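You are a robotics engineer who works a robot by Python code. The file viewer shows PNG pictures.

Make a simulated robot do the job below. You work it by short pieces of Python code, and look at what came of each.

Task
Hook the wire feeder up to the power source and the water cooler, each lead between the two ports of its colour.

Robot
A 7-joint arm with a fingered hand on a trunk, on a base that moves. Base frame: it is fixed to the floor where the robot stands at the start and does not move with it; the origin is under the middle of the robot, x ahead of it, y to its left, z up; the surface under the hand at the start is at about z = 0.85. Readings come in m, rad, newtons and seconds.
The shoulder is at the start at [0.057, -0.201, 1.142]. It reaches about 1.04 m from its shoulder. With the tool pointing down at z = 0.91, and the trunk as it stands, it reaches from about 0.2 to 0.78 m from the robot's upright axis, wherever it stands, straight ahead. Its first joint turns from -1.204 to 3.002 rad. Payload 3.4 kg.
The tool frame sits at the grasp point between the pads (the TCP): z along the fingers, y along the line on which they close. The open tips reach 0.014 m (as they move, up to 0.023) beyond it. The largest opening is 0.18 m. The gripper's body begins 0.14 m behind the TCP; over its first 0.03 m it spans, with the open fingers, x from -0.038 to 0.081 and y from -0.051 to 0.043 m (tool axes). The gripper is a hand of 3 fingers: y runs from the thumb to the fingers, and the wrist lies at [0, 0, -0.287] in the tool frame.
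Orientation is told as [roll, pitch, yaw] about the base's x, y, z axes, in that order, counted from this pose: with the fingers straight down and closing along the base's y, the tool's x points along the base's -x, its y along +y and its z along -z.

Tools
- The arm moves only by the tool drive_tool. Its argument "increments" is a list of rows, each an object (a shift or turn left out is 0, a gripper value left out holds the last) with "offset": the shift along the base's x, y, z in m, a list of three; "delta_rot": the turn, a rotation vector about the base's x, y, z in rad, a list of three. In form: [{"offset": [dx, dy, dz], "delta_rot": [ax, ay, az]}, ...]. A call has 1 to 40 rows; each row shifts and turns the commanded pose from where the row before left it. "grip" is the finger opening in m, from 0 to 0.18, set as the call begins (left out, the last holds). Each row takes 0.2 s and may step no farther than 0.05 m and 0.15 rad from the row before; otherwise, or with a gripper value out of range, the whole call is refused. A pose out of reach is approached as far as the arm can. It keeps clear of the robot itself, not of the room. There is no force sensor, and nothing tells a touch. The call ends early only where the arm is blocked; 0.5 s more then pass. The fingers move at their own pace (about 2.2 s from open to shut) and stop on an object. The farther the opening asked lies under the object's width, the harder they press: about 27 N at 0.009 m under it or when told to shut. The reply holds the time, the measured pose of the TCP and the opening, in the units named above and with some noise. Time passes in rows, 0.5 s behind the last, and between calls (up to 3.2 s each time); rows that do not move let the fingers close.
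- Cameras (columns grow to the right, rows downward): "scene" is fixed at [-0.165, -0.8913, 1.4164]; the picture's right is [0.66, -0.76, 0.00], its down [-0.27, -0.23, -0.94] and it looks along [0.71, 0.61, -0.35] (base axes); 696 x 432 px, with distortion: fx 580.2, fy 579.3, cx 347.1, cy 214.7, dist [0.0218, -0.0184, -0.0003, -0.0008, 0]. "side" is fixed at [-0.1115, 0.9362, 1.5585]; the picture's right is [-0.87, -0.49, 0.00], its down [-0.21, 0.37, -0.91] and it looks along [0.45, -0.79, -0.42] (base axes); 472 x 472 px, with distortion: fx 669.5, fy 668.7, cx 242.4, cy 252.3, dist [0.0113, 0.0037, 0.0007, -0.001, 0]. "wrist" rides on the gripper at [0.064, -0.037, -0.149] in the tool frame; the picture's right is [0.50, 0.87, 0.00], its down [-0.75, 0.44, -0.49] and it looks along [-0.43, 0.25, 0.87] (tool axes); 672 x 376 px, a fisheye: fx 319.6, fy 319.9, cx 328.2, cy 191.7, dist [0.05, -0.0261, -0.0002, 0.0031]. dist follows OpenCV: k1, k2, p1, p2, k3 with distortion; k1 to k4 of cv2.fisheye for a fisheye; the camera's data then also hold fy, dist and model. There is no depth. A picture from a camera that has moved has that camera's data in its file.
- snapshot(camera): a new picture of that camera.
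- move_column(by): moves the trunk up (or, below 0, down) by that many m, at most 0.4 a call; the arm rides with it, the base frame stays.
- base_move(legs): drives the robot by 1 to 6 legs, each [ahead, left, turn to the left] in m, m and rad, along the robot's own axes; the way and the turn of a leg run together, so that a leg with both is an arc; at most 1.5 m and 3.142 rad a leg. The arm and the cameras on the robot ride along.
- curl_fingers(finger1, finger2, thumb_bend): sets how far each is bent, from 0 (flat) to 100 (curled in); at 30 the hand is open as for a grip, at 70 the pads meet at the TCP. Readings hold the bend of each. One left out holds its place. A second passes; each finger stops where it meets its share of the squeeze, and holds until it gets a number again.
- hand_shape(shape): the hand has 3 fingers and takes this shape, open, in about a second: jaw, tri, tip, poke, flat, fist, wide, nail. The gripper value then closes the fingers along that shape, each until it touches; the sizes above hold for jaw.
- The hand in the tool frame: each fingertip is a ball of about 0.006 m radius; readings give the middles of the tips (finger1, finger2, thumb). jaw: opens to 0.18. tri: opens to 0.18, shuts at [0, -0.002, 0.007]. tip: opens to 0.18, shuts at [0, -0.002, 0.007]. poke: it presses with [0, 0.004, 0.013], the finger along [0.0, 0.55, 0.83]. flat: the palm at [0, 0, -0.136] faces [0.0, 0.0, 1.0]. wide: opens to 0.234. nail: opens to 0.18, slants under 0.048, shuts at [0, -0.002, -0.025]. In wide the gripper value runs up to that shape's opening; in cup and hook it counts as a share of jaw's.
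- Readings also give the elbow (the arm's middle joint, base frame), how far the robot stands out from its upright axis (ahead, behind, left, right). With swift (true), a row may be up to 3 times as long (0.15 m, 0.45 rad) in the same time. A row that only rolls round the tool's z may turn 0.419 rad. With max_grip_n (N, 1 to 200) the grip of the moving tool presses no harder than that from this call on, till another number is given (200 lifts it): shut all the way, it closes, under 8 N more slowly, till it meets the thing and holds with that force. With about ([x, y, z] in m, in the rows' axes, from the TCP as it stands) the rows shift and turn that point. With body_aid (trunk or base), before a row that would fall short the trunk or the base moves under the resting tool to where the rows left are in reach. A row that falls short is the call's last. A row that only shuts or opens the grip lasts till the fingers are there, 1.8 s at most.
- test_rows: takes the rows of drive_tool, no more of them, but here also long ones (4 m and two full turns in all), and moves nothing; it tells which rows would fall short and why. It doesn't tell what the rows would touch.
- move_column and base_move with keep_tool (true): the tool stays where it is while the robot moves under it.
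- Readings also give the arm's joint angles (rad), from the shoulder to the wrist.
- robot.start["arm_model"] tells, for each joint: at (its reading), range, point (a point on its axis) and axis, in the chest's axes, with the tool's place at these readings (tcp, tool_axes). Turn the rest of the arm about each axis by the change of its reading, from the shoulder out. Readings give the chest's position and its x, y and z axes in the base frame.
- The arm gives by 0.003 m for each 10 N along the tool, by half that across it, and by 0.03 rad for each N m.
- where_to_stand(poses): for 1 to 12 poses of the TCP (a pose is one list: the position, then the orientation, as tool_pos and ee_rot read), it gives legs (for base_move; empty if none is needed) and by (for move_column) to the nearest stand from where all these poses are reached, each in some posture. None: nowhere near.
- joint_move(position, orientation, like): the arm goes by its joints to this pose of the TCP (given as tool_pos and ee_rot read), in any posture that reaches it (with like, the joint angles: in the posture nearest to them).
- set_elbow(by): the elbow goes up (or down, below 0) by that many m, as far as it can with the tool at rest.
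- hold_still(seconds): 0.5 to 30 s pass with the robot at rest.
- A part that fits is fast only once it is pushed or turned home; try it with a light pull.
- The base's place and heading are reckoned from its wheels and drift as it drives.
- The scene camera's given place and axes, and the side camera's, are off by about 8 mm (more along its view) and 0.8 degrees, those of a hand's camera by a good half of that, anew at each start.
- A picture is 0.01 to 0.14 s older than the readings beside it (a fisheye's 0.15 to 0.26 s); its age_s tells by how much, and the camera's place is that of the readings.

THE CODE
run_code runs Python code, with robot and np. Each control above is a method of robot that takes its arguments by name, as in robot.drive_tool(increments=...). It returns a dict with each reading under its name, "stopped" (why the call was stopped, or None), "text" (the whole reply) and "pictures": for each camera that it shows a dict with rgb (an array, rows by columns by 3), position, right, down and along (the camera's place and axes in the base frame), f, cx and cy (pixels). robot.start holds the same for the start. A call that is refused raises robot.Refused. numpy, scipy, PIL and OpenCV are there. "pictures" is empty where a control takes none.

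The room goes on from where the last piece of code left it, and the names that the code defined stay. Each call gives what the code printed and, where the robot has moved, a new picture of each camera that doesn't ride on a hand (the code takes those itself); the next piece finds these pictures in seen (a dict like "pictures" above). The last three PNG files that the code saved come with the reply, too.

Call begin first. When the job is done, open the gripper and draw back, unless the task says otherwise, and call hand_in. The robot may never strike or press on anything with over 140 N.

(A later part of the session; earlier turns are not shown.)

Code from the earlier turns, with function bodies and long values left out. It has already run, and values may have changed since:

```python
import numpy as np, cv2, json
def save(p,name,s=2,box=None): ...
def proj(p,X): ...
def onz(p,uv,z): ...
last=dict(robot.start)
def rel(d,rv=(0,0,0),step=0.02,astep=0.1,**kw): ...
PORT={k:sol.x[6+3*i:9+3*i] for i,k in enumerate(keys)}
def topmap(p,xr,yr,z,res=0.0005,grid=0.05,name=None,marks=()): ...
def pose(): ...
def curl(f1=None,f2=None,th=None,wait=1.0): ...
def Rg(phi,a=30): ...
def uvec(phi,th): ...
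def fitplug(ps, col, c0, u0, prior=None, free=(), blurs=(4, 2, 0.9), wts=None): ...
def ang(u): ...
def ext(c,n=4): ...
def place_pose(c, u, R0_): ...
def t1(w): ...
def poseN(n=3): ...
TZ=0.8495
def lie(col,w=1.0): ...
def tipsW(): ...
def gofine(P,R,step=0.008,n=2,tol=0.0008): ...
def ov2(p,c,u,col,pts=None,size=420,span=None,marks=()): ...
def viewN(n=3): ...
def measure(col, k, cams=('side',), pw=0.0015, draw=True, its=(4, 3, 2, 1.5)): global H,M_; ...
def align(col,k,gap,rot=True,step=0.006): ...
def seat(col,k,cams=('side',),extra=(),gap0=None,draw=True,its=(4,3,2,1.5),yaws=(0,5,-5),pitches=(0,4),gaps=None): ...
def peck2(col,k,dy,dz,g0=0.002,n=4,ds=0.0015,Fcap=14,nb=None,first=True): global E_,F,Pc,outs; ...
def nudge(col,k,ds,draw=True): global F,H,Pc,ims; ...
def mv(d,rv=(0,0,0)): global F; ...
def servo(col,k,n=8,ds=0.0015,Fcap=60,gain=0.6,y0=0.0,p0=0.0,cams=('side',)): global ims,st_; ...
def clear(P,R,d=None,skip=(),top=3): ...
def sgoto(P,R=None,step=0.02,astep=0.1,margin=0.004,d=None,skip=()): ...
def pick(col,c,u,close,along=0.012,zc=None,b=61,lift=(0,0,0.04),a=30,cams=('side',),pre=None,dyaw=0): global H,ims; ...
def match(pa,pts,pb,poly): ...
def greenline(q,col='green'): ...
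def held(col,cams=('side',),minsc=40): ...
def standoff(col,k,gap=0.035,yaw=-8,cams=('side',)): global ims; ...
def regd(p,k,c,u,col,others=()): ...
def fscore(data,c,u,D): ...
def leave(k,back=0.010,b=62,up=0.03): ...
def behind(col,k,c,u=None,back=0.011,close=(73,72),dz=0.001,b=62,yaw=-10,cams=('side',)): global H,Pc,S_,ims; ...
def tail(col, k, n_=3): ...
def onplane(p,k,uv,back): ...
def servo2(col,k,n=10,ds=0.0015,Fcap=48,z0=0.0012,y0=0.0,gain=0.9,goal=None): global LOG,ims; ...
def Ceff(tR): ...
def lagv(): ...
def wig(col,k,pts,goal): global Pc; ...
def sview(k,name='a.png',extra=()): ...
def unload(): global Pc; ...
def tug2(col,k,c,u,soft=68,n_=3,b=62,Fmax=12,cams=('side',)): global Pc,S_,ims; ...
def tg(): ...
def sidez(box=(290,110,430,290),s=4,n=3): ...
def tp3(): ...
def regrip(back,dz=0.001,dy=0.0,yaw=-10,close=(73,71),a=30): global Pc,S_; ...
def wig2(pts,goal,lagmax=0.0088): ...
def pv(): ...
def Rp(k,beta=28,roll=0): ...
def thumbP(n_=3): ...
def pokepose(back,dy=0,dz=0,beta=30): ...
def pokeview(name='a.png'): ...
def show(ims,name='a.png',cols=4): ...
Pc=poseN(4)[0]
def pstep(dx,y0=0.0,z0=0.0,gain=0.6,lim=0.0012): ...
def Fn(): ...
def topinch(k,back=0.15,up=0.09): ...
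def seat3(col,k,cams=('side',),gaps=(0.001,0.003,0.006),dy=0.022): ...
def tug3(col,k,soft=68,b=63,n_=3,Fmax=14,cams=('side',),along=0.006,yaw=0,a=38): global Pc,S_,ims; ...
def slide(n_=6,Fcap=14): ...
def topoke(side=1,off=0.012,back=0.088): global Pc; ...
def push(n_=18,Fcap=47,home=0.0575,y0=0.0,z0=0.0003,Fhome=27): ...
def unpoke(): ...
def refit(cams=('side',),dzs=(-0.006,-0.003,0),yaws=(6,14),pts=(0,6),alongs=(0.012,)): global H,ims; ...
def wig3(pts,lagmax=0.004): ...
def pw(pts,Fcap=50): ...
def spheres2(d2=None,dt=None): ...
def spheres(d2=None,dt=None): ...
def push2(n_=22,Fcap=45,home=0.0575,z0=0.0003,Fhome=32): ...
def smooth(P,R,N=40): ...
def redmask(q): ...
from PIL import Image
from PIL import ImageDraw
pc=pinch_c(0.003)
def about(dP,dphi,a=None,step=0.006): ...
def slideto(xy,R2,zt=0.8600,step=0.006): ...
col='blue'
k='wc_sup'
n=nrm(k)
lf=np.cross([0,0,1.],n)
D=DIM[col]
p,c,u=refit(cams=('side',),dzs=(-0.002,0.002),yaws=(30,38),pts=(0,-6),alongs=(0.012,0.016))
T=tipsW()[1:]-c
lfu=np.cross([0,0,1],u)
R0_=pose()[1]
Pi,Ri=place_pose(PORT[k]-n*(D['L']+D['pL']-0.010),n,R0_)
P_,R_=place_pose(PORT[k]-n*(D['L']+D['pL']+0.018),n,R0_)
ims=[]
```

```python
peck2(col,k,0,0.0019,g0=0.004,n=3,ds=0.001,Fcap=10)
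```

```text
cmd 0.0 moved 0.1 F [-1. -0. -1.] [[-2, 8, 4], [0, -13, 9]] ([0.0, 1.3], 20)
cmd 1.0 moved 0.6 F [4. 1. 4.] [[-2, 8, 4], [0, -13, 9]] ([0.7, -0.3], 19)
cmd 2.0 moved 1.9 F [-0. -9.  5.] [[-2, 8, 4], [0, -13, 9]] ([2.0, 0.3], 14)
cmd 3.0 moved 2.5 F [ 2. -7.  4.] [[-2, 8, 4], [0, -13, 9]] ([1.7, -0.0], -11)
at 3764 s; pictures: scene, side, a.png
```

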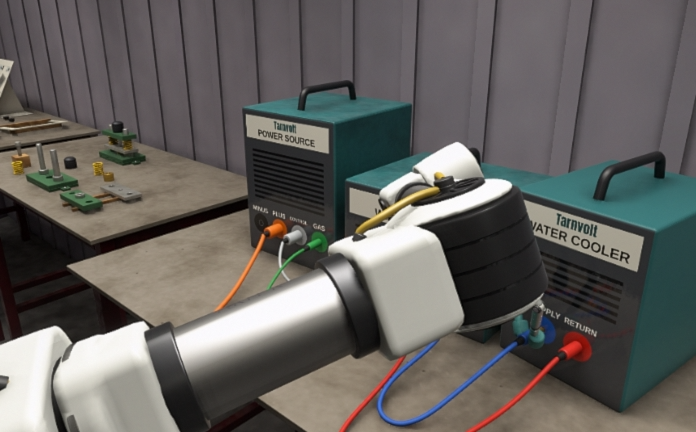

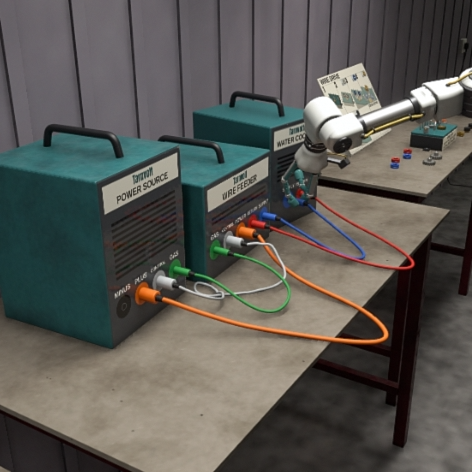

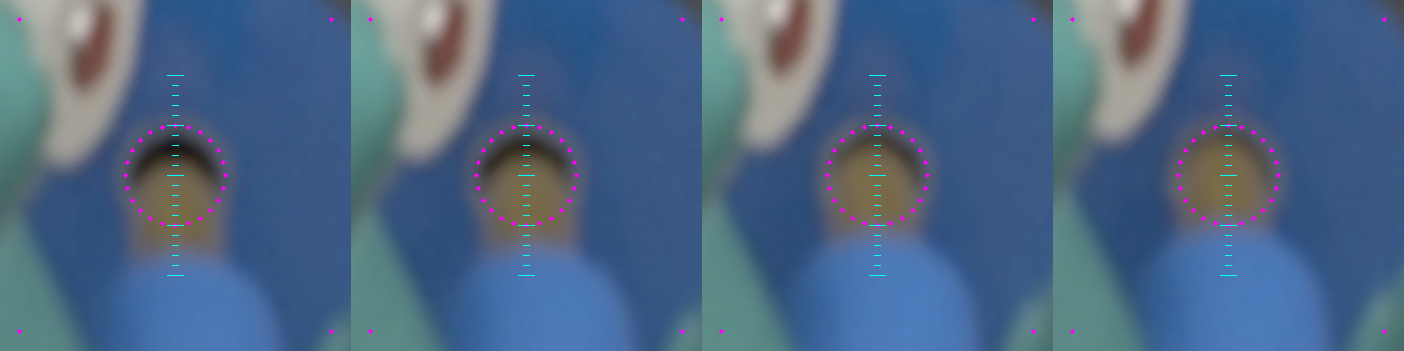

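```python
peck2(col,k,0,0,n=4,ds=0.001,Fcap=12,first=False); print(clear(*pose()))
```

```text
cmd 0.0 moved -0.5 F [ 2. -8.  4.] [[-2, 8, 4], [0, -13, 9]] ([1.8, 0.0], -11)
cmd 1.0 moved 2.9 F [-8. 10.  3.] [[-2, 8, 4], [0, -13, 9]] ([-2.0, -0.9], -11)
cmd 2.0 moved 3.1 F [-7. -3.  2.] [[-2, 8, 4], [0, -13, 9]] ([0.6, 0.9], -11)
cmd 3.0 moved 2.9 F [ 1.  5. -2.] [[-2, 8, 4], [0, -13, 9]] ([-1.5, -0.2], -11)
cmd 4.0 moved 5.0 F [-6. -0.  1.] [[-2, 8, 4], [0, -13, 9]] ([-0.5, 0.8], -11)
[(0.0075, 'f2u', 'wc'), (0.0086, 'f2k', 'wc'), (0.01, 'f2m', 'wc')]
at 3769 s; pictures: scene, side, a.png
```

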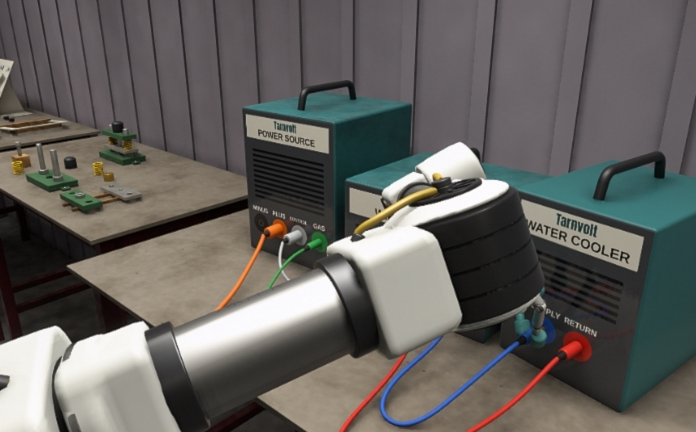

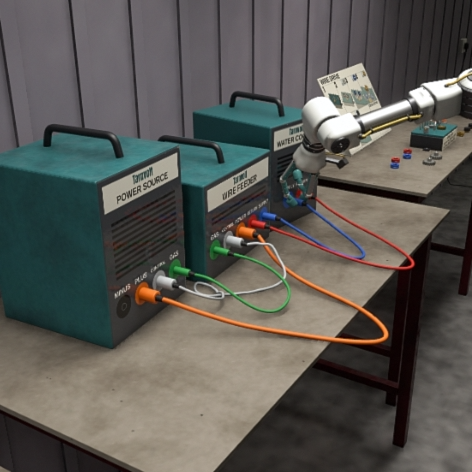

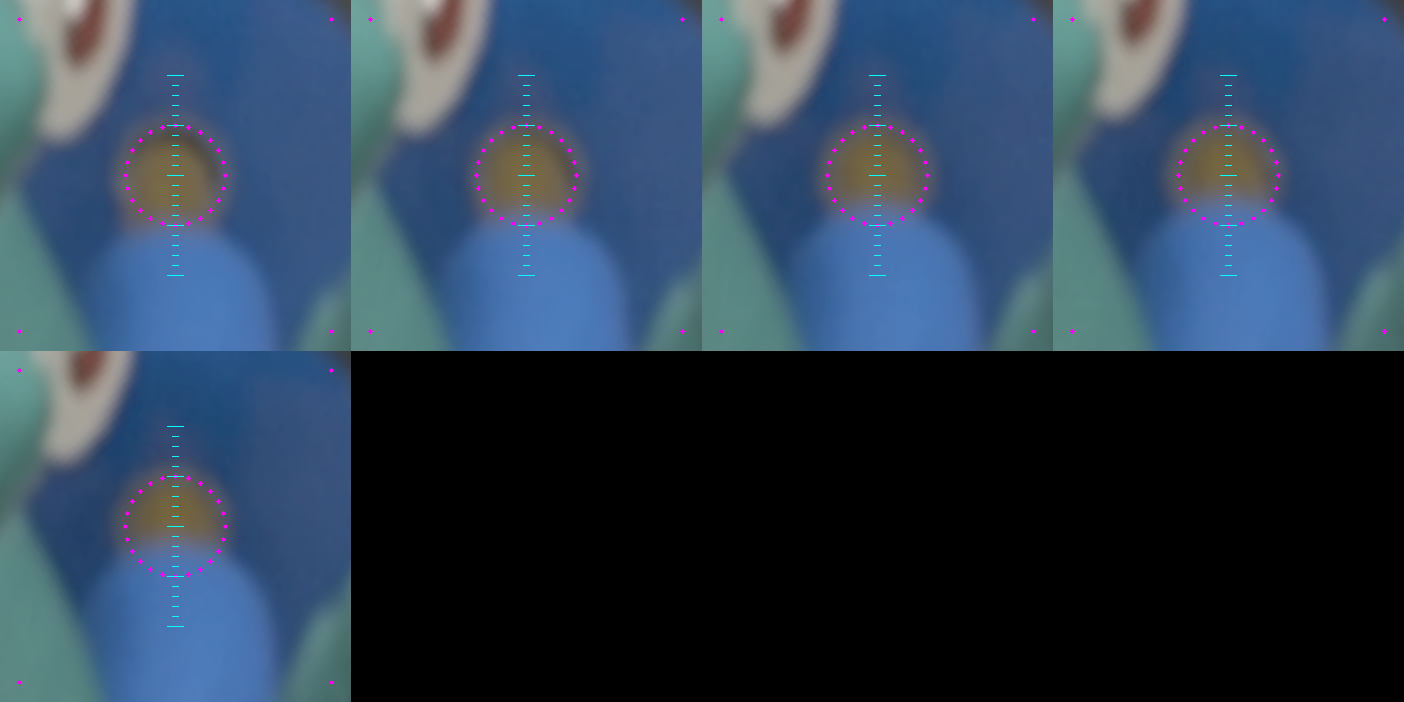

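```python
ims=[]; measure(col,k); S_=(M_['c'],M_['u']); slide(4); measure(col,k); show(ims)
```

```text
gap -3.1 dy 0.2 dz 2.9 yaw -0.6 pitch 1.9 | hand [14.9 -5.  -0.7] off [ 0.3 -0.2  0.4] [([-0.6, 0.6], -11), ([-0.3, 0.2], 0)]
d [ 0.4 -1.9  1.3] F [-0. 11. -5.] [[-2, 8, 4], [0, -13, 9]] [[33.0, 10.8, 1.9], [33.7, -10.6, 1.4]] [(0.0068, 'f2u', 'wc')]
d [-0.2 -0.1 -1.5] F [12.  9.  3.] [[-1, 7, 4], [0, -13, 9]] [[33.5, 10.3, 0.4], [33.9, -10.8, -0.1]] [(0.0071, 'f2u', 'wc')]
d [ 1.5  1.8 -0.7] F [11. -4.  8.] [[-1, 8, 3], [0, -14, 10]] [[32.7, 13.4, 0.3], [32.1, -9.5, -0.6]] [(0.0053, 'f2u', 'wc')]
d [ 1.2 -1.1  0.8] F [13.  2.  4.] [[-1, 6, 3], [0, -14, 10]] [[31.5, 11.1, 1.6], [30.8, -10.3, 0.2]] [(0.0047, 'f2u', 'wc')]
gap -5.0 dy 0.1 dz 2.8 yaw 0.6 pitch 2.3 | hand [15.9 -5.8 -0.7] off [ 0.4 -0.4  0.6] [([-1.1, 0.7], -13), ([-0.3, 0.2], 0)]
at 3774 s; pictures: scene, side, a.png
```

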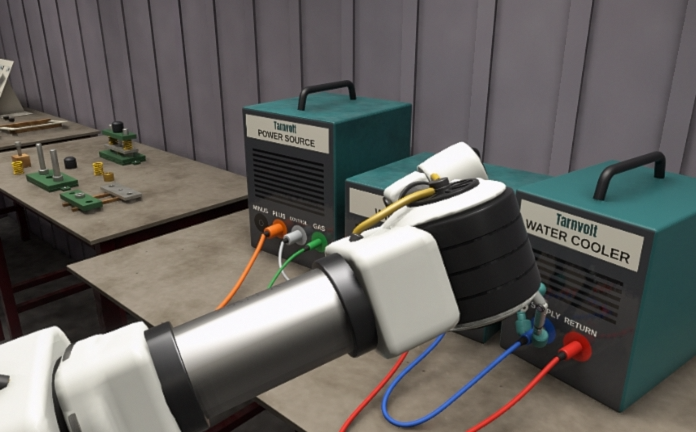

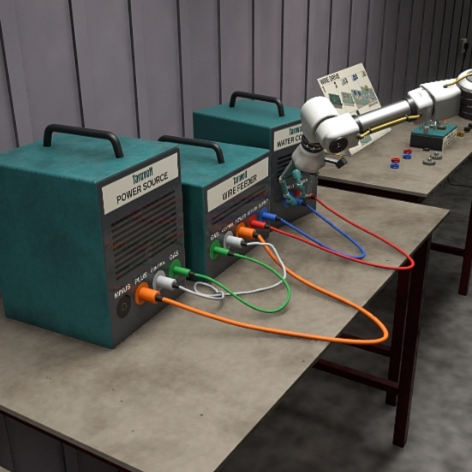

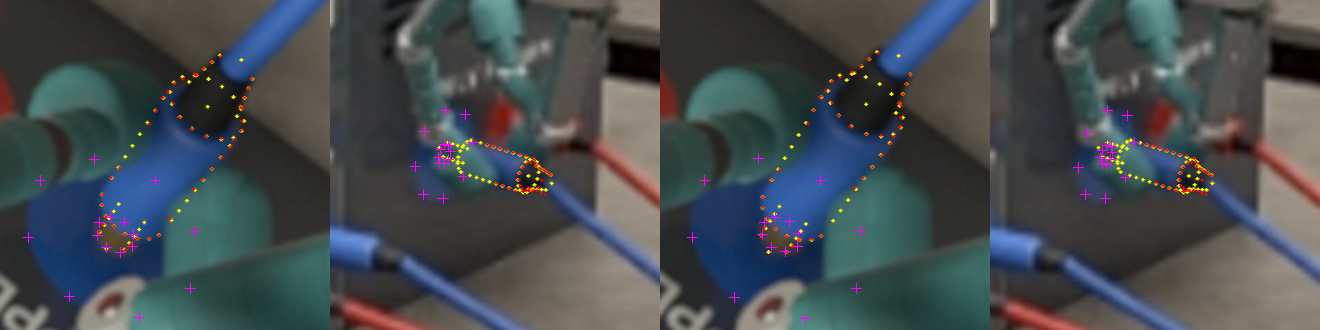

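```python
ps=ext('side',4); pc_=ext('scene',4)
Image.fromarray(np.hstack([cv2.resize(ps['rgb'][160:225,268:333],(780,780),interpolation=cv2.INTER_CUBIC),cv2.resize(pc_['rgb'][275:365,490:580],(780,780),interpolation=cv2.INTER_CUBIC)])).save('b.png')
```

```text
at 3774 s; pictures: b.png
```

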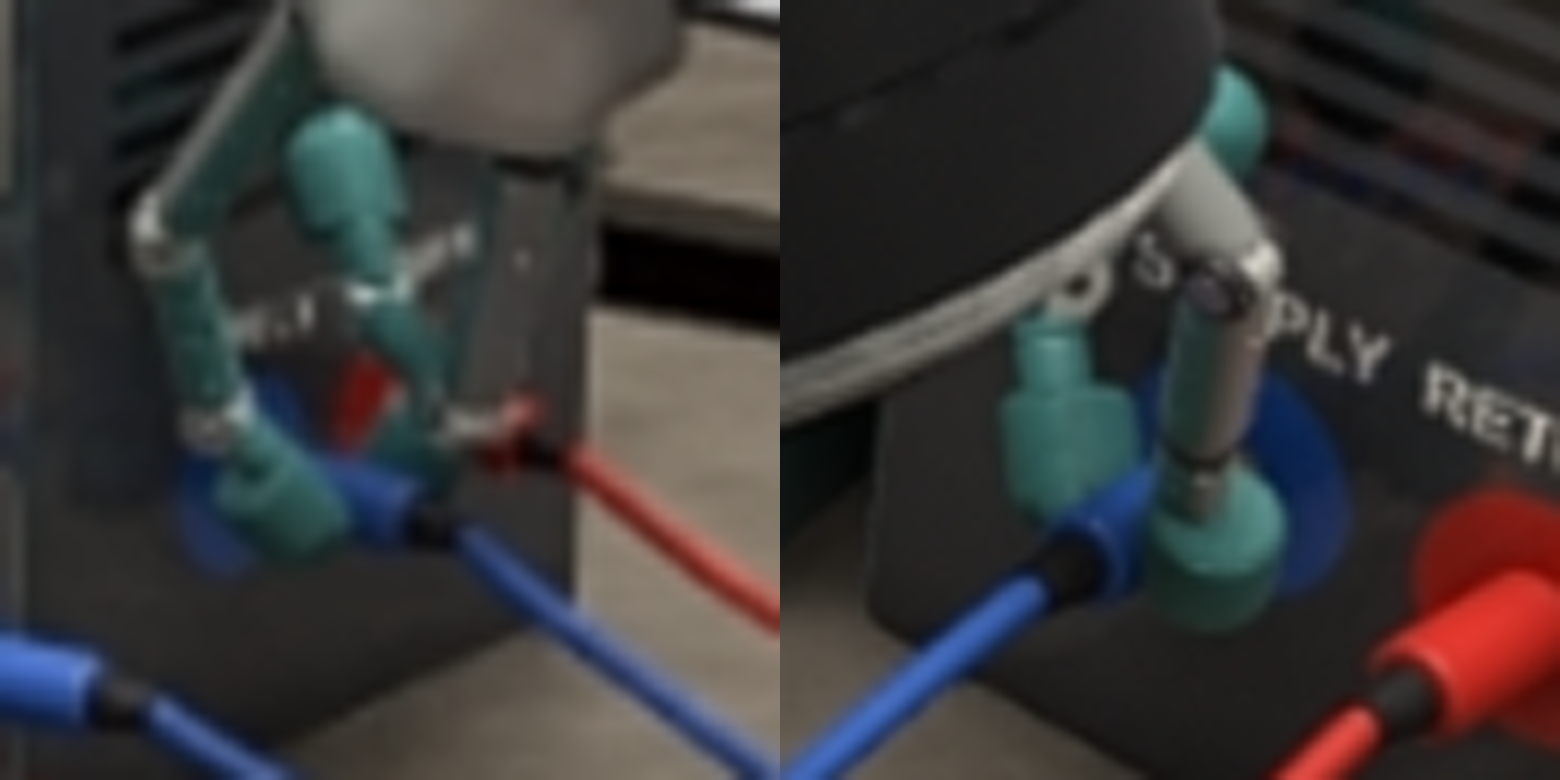

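```python
wig3([(0.0003,0,0.001),(0.0003,0.001,0),(0.0003,0,-0.0015),(0.0003,-0.002,0),(0.0003,0.001,0.0005)],lagmax=0.0035)
ims=[]; measure(col,k); show(ims)
```

```text
lag [2.2 0.7 0.2] [[-1, 6, 3], [0, -14, 10]] [[31.6, 11.0, 3.0], [30.8, -10.4, 1.6]] mid [31.2  0.3  2.3] (0.0049, 'f2u', 'wc')
lag [2.8 1.9 0.8] [[0, 7, 2], [0, -14, 10]] [[32.7, 11.0, 2.3], [31.2, -10.6, 1.0]] mid [32.   0.2  1.6] (0.005, 'f2u', 'wc')
lag [-0.1  0.7  0.8] [[0, 7, 2], [0, -14, 10]] [[29.5, 12.2, 0.9], [27.9, -9.3, -0.5]] mid [28.7  1.4  0.2] (0.0018, 'f2u', 'wc')
gap -7.2 dy 0.0 dz 2.6 yaw 0.6 pitch 2.4 | hand [16.5 -6.2 -1.2] off [0.5 0.4 0.5] [([-0.1, 1.4], -13), ([-0.3, 0.2], 0)]
at 3777 s; pictures: scene, side, a.png
```

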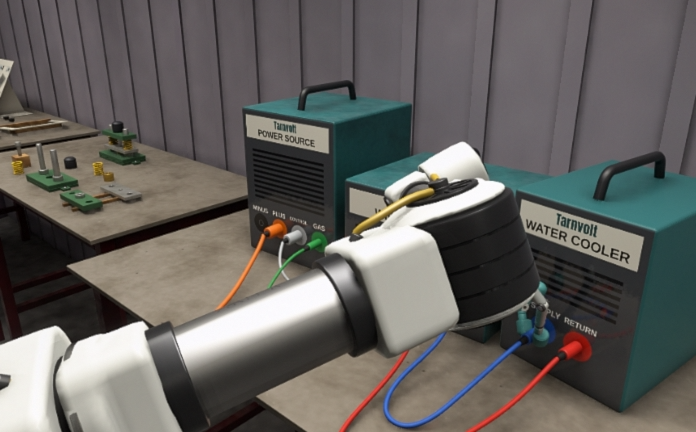

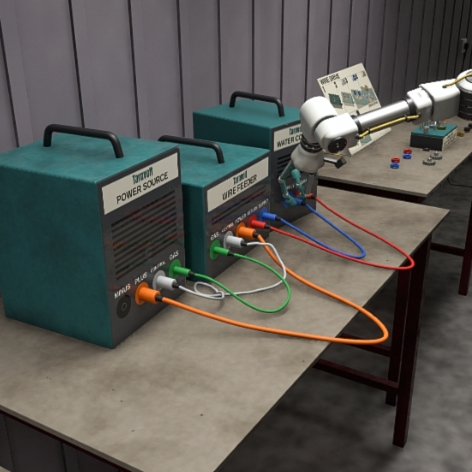

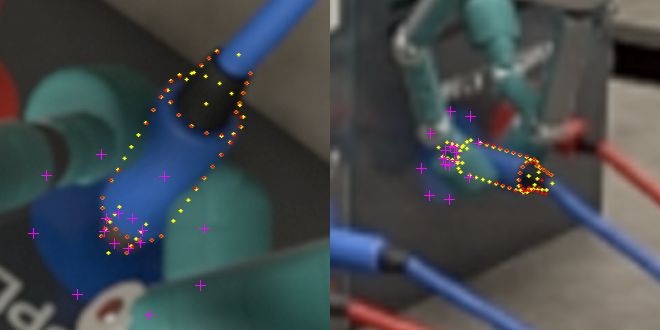

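```python
tp=poseN(3)[0]; rel((tp-Pc)*np.array([0.6,1,1]),step=0.004); print(last['bend'],tg())
curl(None,last['bend'][1]-1,63,wait=0.5); print(last['bend'],tg(),tp3())
rel(-n*0.004+lf*0.004,step=0.003); print(tp3(),clear(*pose(),top=1))
rel(-n*0.010,step=0.004); curl(None,63,62,wait=0.5); print(tp3(),clear(*pose(),top=1))
rel(-n*0.006+[0,0,0.03],step=0.008)
r_=seat(col,k,gap0=0.008)
```

```text
[100.0, 71.0, 68.0] (np.float64(21.7), [[0, 7, 2], [0, -14, 10]])
[100.0, 70.0, 63.0] (np.float64(26.6), [[-6, 4, 6], [0, -22, 7]]) [[22.0, 9.2, -0.4], [28.4, -16.3, 3.7]]
[[25.1, 11.8, 0.4], [32.4, -13.7, 2.2]] [(0.0042, 'f2u', 'wc')]
[[24.2, 20.7, 3.0], [43.4, -14.7, 4.9]] [(0.0047, 'f2k', 'wc')]
wc_sup body to face 3.9 mm, yaw 9.6 pitch 7.9 score 38 [(34, np.float64(8.2)), (34, np.float64(7.9)), (38, np.float64(3.9)), (34, np.float64(7.0)), (33, np.float64(9.4)), (33, np.float64(10.1))] [([0.0, 1.1], 10), ([-0.3, 0.2], 0)]
at 3785 s; pictures: scene, side, a.png
```

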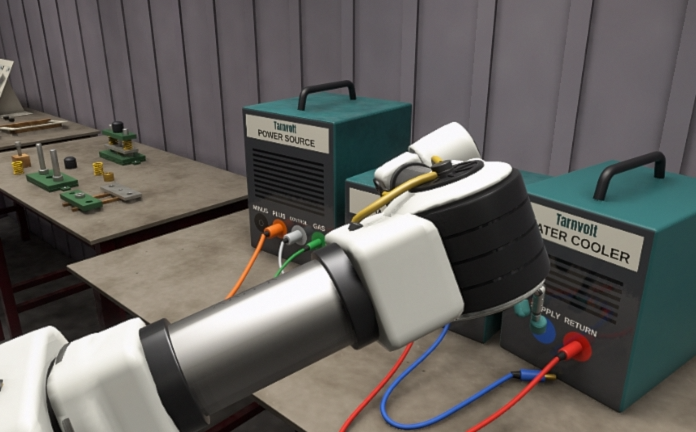

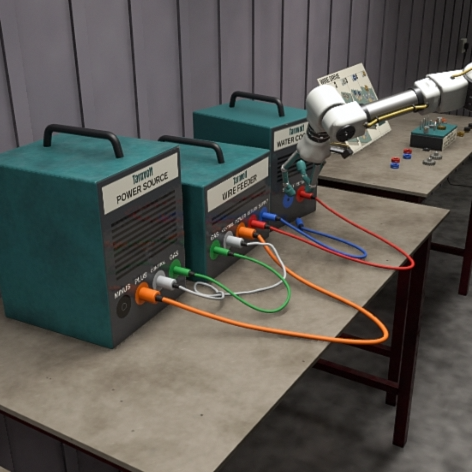

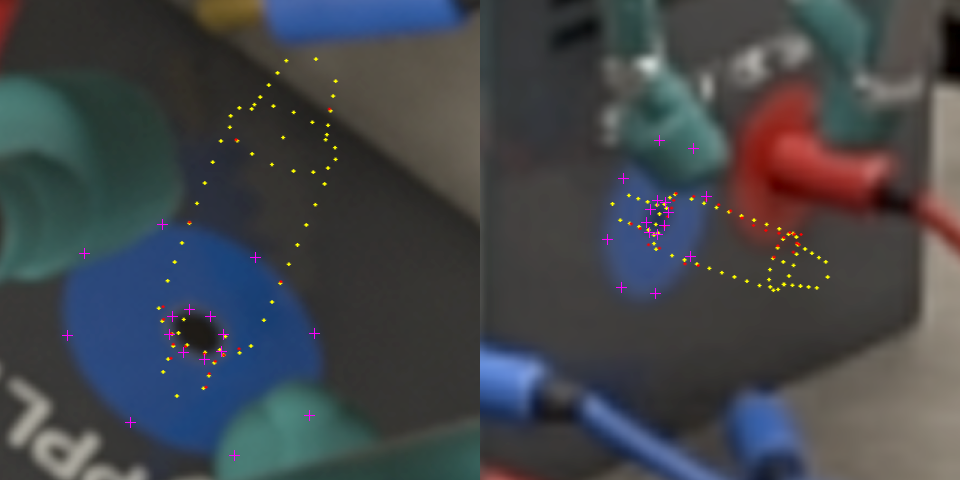

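```python
rel(-n*0.03+[0,0,0.01],step=0.008)
sgoto(np.array([0.53,-0.58,0.975]),Rg(-45,30),step=0.012)
p=viewN(2); save(p,'a.png',2); ps=ext('side',3)
topmap(p,(0.33,0.66),(-0.74,-0.42),TZ+0.0084,name='c.png',res=0.0004); print(tg())
```

```text
(np.float64(40.3), [[-19, 10, 7], [0, -25, 6]])
at 3788 s; pictures: scene, side, a.png, c.png
```

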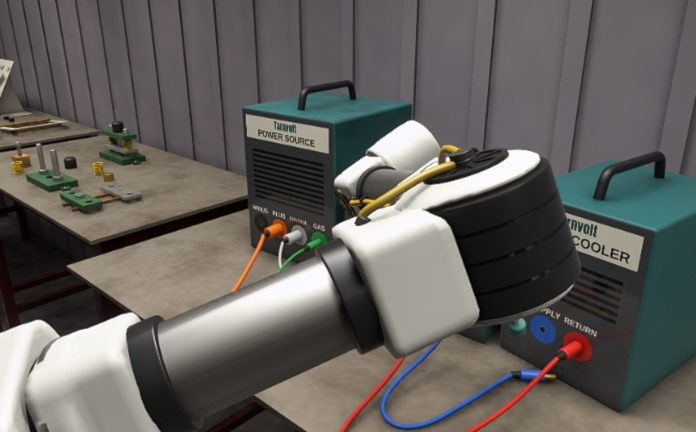

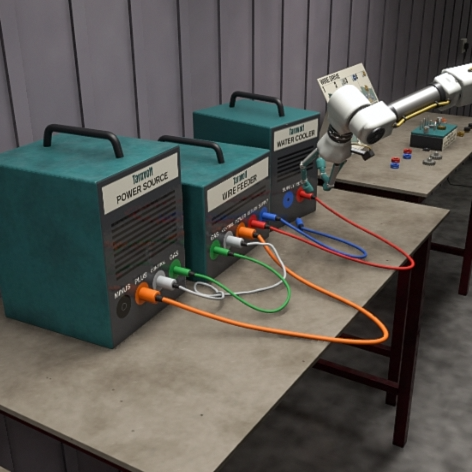

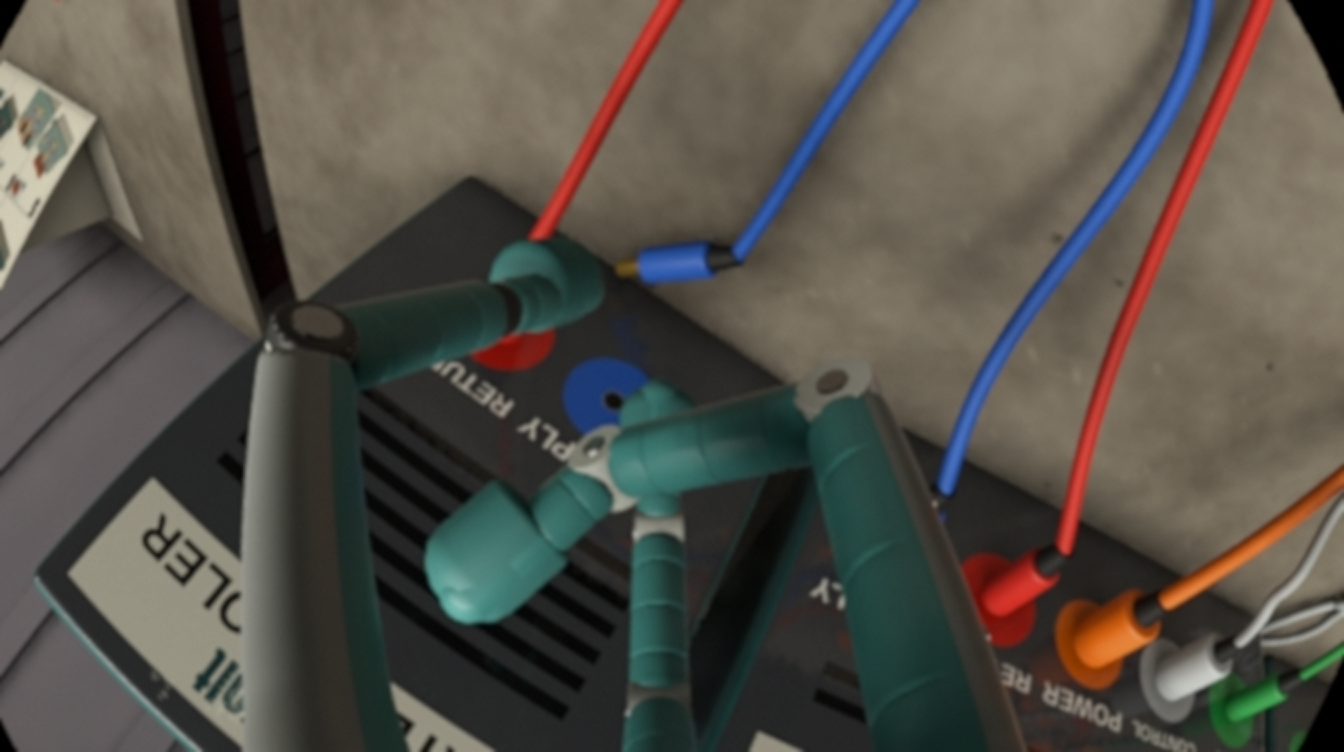

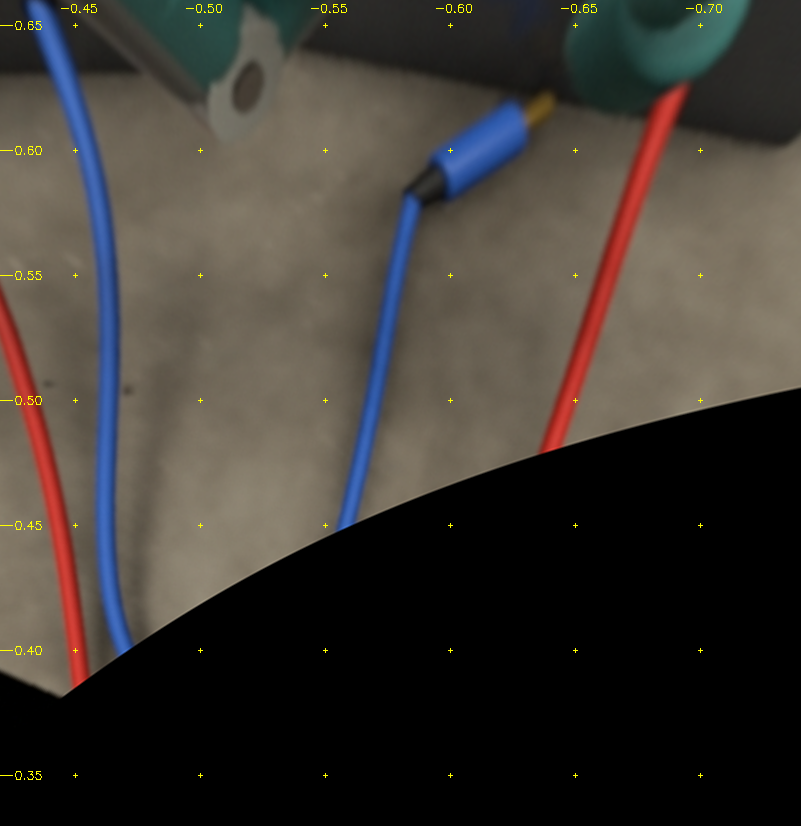

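```python
Rc=Rg(-15,28); G=np.array([0.541,-0.577,0.86]); P_=G-Rc@pc
sgoto(P_+[0,0,0.05],Rc,step=0.012); curl(None,63,64,wait=0.5)
T=P_+np.array(last['fingertips'])@Rc.T; P_[2]+=0.8590-T[1:,2].min(); print(P_,clear(P_,Rc))
sgoto(P_+[0,0,0.014],Rc,step=0.006)
p=viewN(2); print(tipsW().round(4)); 
im=Image.fromarray(p['rgb']).resize((1344,752),Image.LANCZOS); d=ImageDraw.Draw(im)
tm=tipsW()[1:].mean(0)
for X,cc in ((np.r_[tm[:2],TZ+0.006],'yellow'),(np.r_[tipsW()[1][:2],TZ+0.006],'magenta'),(np.r_[tipsW()[2][:2],TZ+0.006],'magenta')):
    q=(np.ravel(proj(p,X))+.5)*2; d.ellipse((q[0]-4,q[1]-4,q[0]+4,q[1]+4),outline=cc)
im.save('a.png')
```

```text
[ 0.5334 -0.575   0.8606] [(0.0438, 'thm', 'wc_ret'), (0.0472, 'thu', 'wc_ret'), (0.0481, 'thk', 'wc_ret')]
[[ 0.5401 -0.5778  0.9549]
 [ 0.5521 -0.5618  0.8728]
 [ 0.5413 -0.5961  0.8718]]
at 3794 s; pictures: scene, side, a.png
```

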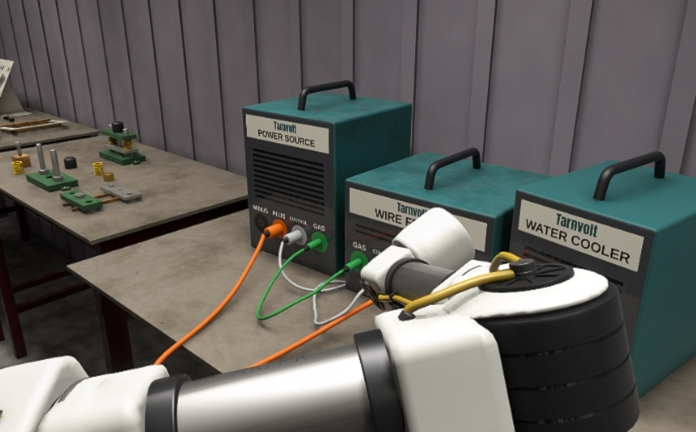

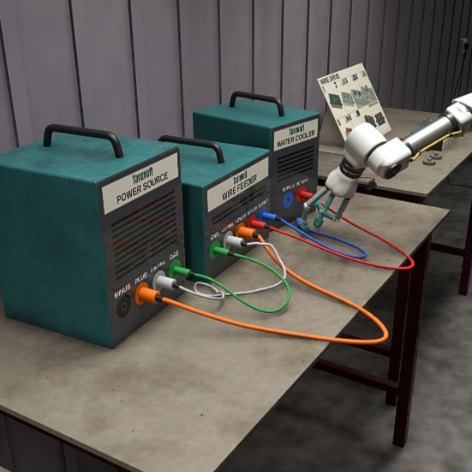

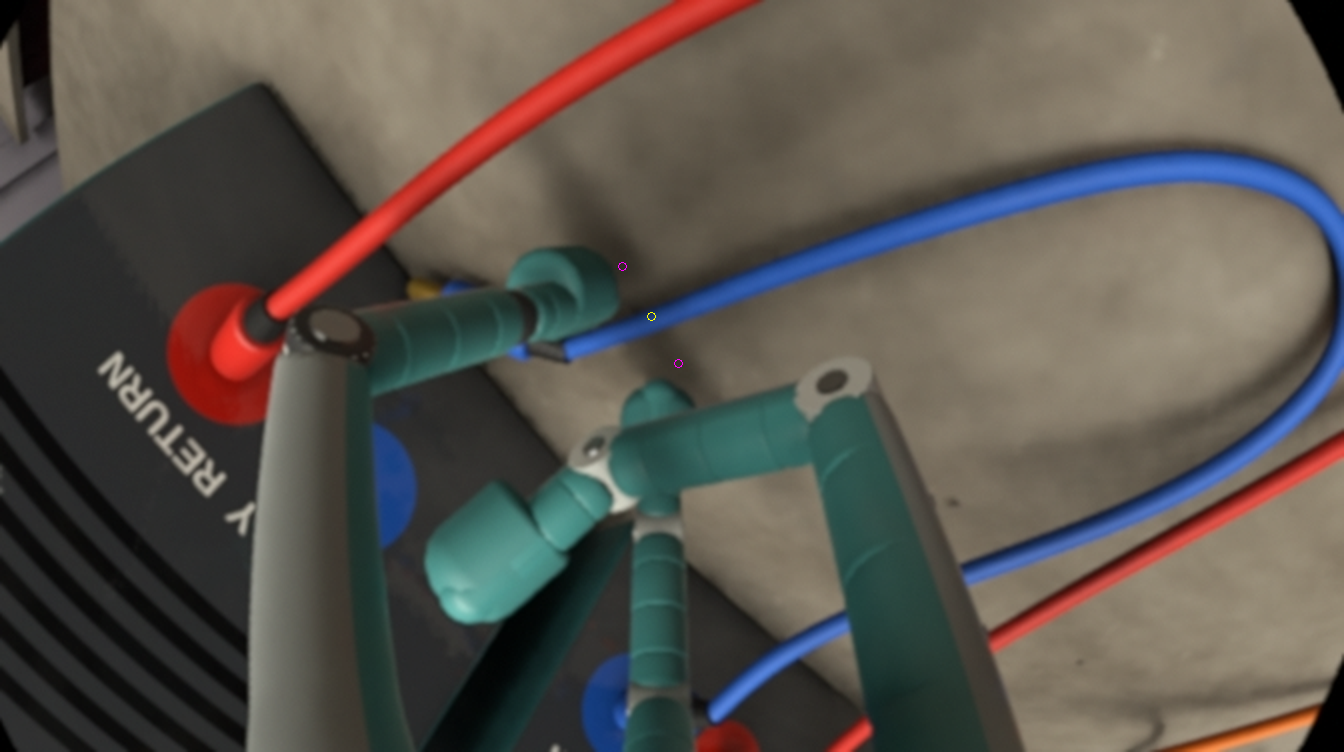

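```python
gofine(P_,Rc,step=0.004); print(tipsW()[1:].round(4).tolist(),tg())
curl(None,68,68,wait=0.5); curl(None,73,72,wait=0.5); print(tipsW()[1:].round(4).tolist(),tg(),last['bend'])
rel([0,0,0.002],step=0.002)
rel([-0.07,0.010,0.001],step=0.005); print(tipsW()[1:].round(4).tolist(),tg())
p=viewN(2); save(p,'a.png',2)
ps=ext('side',2); Image.fromarray(ps['rgb']).crop((240,150,440,300)).resize((1200,900),Image.LANCZOS).save('b.png')
```

```text
[[0.5526, -0.5613, 0.8599], [0.5418, -0.5956, 0.8593]] (np.float64(35.9), [[-19, 10, 7], [0, -20, 7]])
[[0.5428, -0.5703, 0.8573], [0.5386, -0.5855, 0.8577]] (np.float64(15.8), [[-8, 6, 7], [0, -8, 7]]) [100.0, 69.0, 69.0]
[[0.4735, -0.5578, 0.8611], [0.47, -0.5753, 0.8606]] (np.float64(17.8), [[-8, 8, 7], [0, -8, 8]])
at 3804 s; pictures: scene, side, a.png, b.png
```

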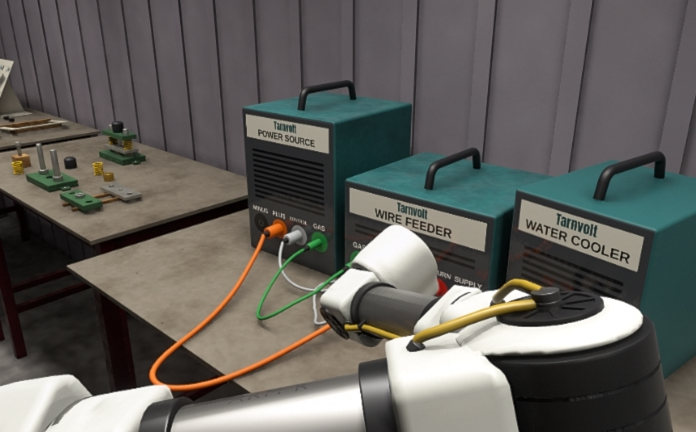

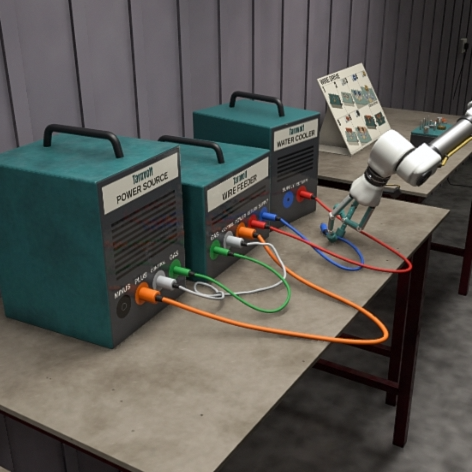

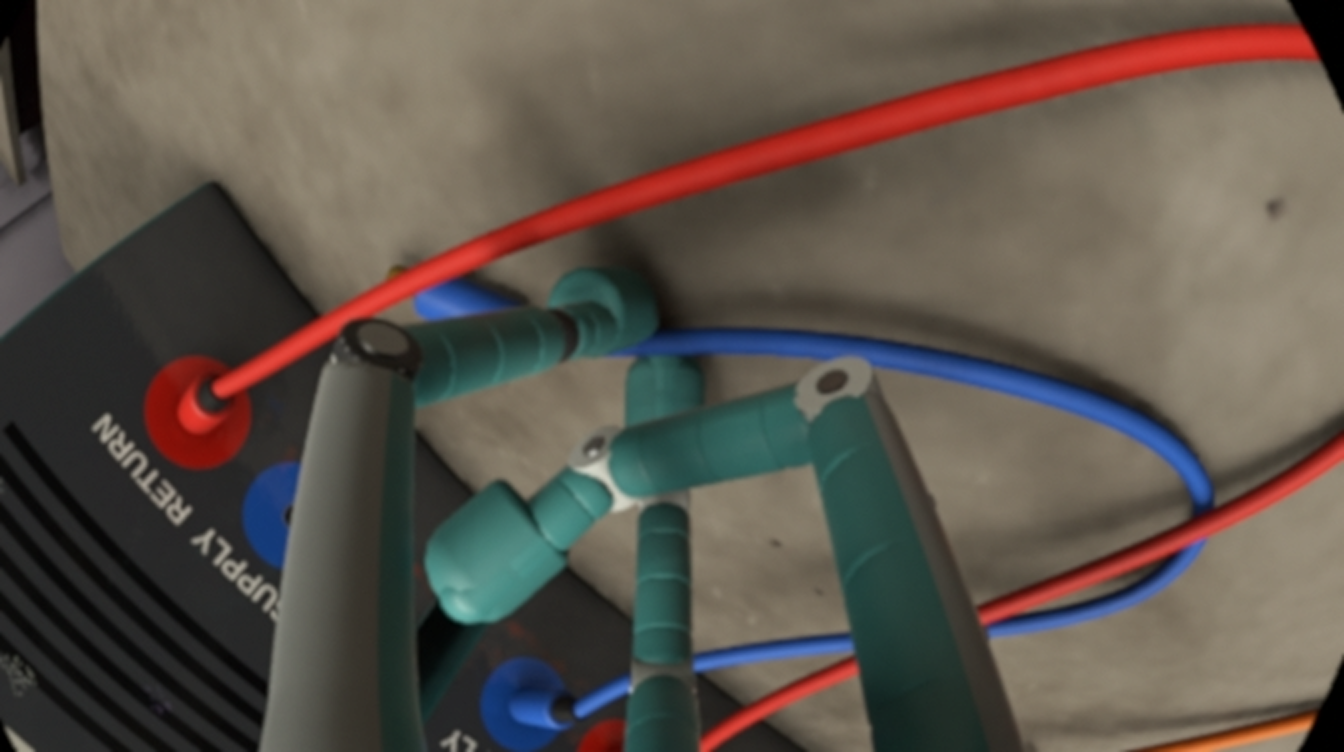

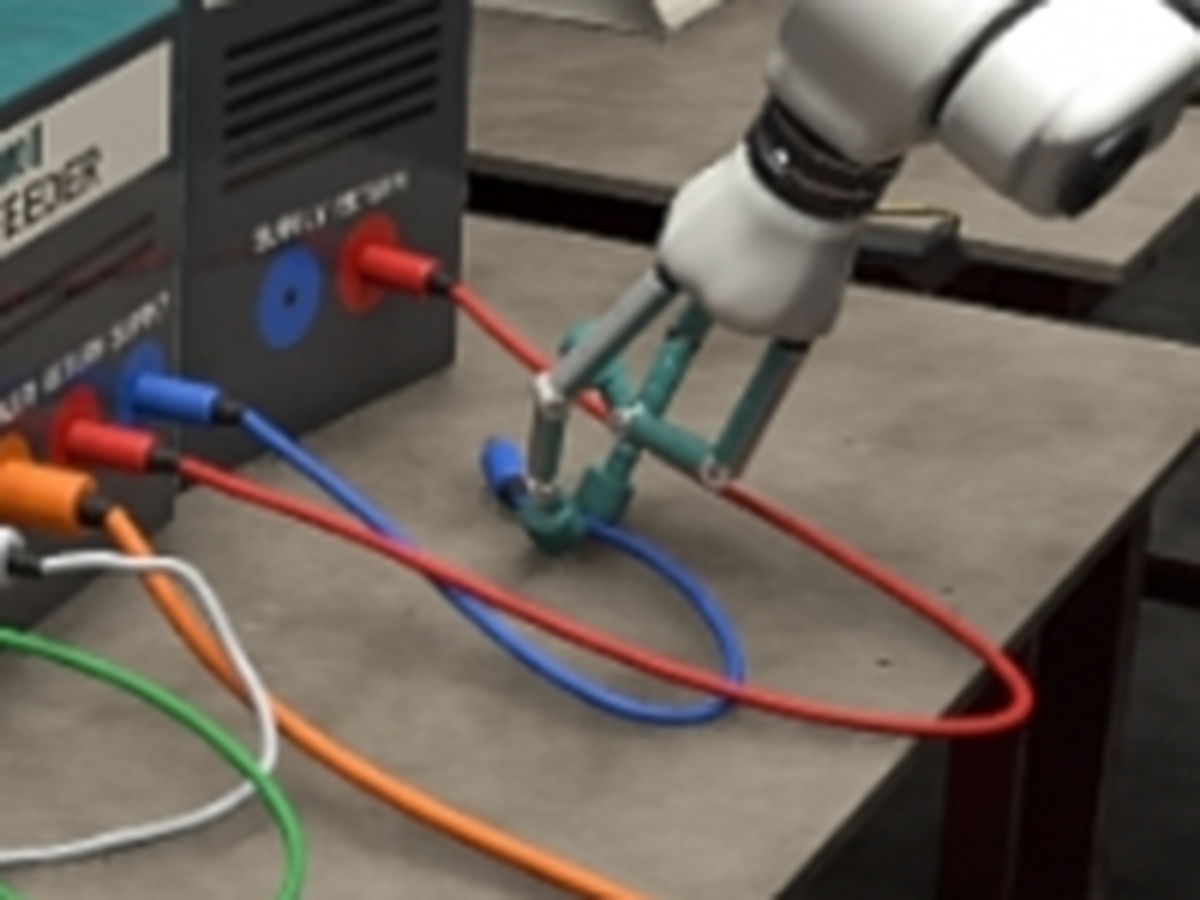

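```python
about([0.004,0.030,0.0],-12); print(tipsW()[1:].round(4).tolist(),tg())
curl(None,68,68,wait=0.5); curl(None,64,64,wait=1.0); print(tg())
p=viewN(2); save(p,'a.png',2)
ps=ext('side',2); Image.fromarray(ps['rgb']).crop((240,150,440,300)).resize((1200,900),Image.LANCZOS).save('b.png')
```

```text
[[0.4784, -0.528, 0.8614], [0.4714, -0.5443, 0.8608]] (np.float64(17.8), [[-8, 8, 7], [0, -8, 8]])
(np.float64(34.5), [[-17, 10, 8], [0, -20, 7]])
at 3810 s; pictures: scene, side, a.png, b.png
```

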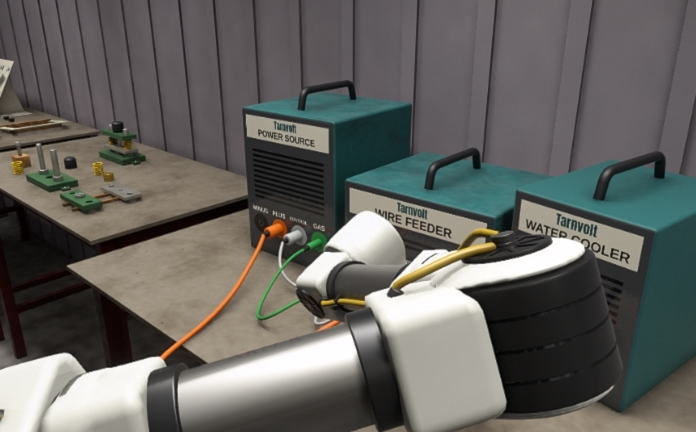

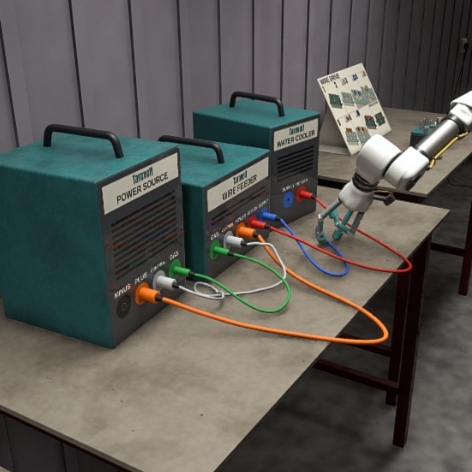

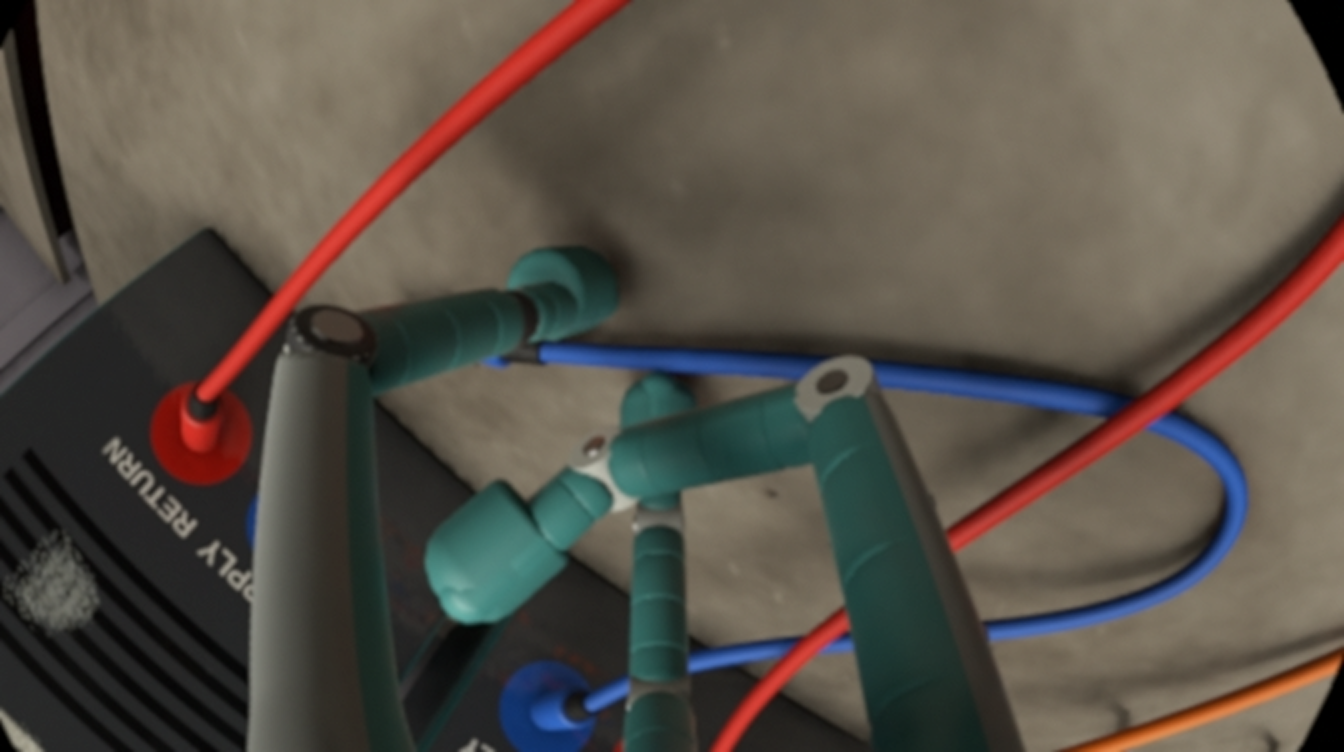

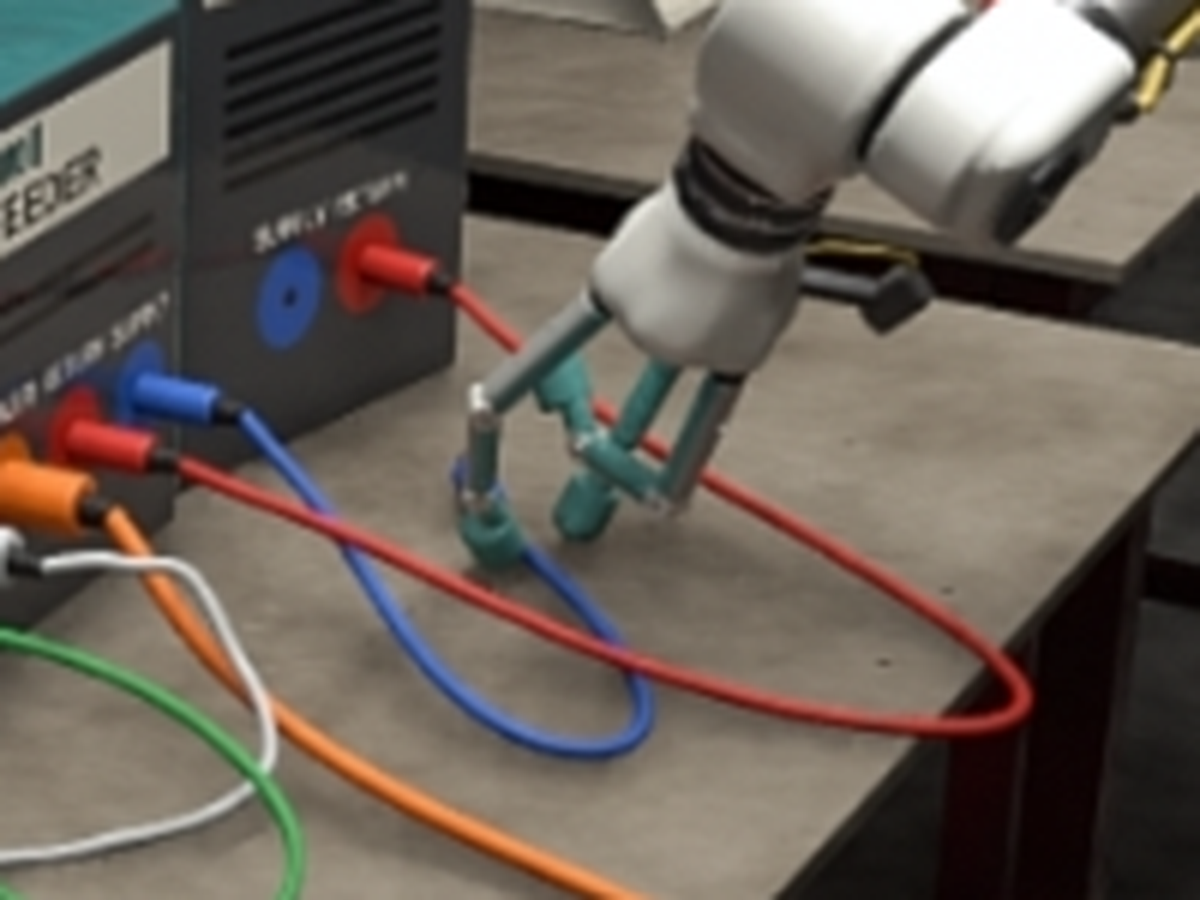

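```python
curl(None,61,61,wait=0.5); rel([0,0,0.04],step=0.008)
print(onz(p,(505/2,352/2),TZ+0.0084))
R_=Rg(-56,30); sgoto(np.array([0.522,-0.578,0.905])-R_@pc,R_,step=0.01)
p=viewN(2); ps=ext('side',2); save(p,'a.png',2)
c,u,_=fitplug([p],col,np.array([0.515,-0.568,TZ+0.0084]),uvec(np.radians(-48),0),prior=lie(col,2)); print(c.round(4),ang(u))
show([ov2(p,c,u,col,size=400,span=130),ov2(ps,c,u,col,size=400,span=50)],'b.png')
```

```text
[ 0.5258 -0.5712  0.8579]
[ 0.5898 -0.6208  0.8579] [-29.4 -34.6]
at 3815 s; pictures: scene, side, a.png, b.png
```

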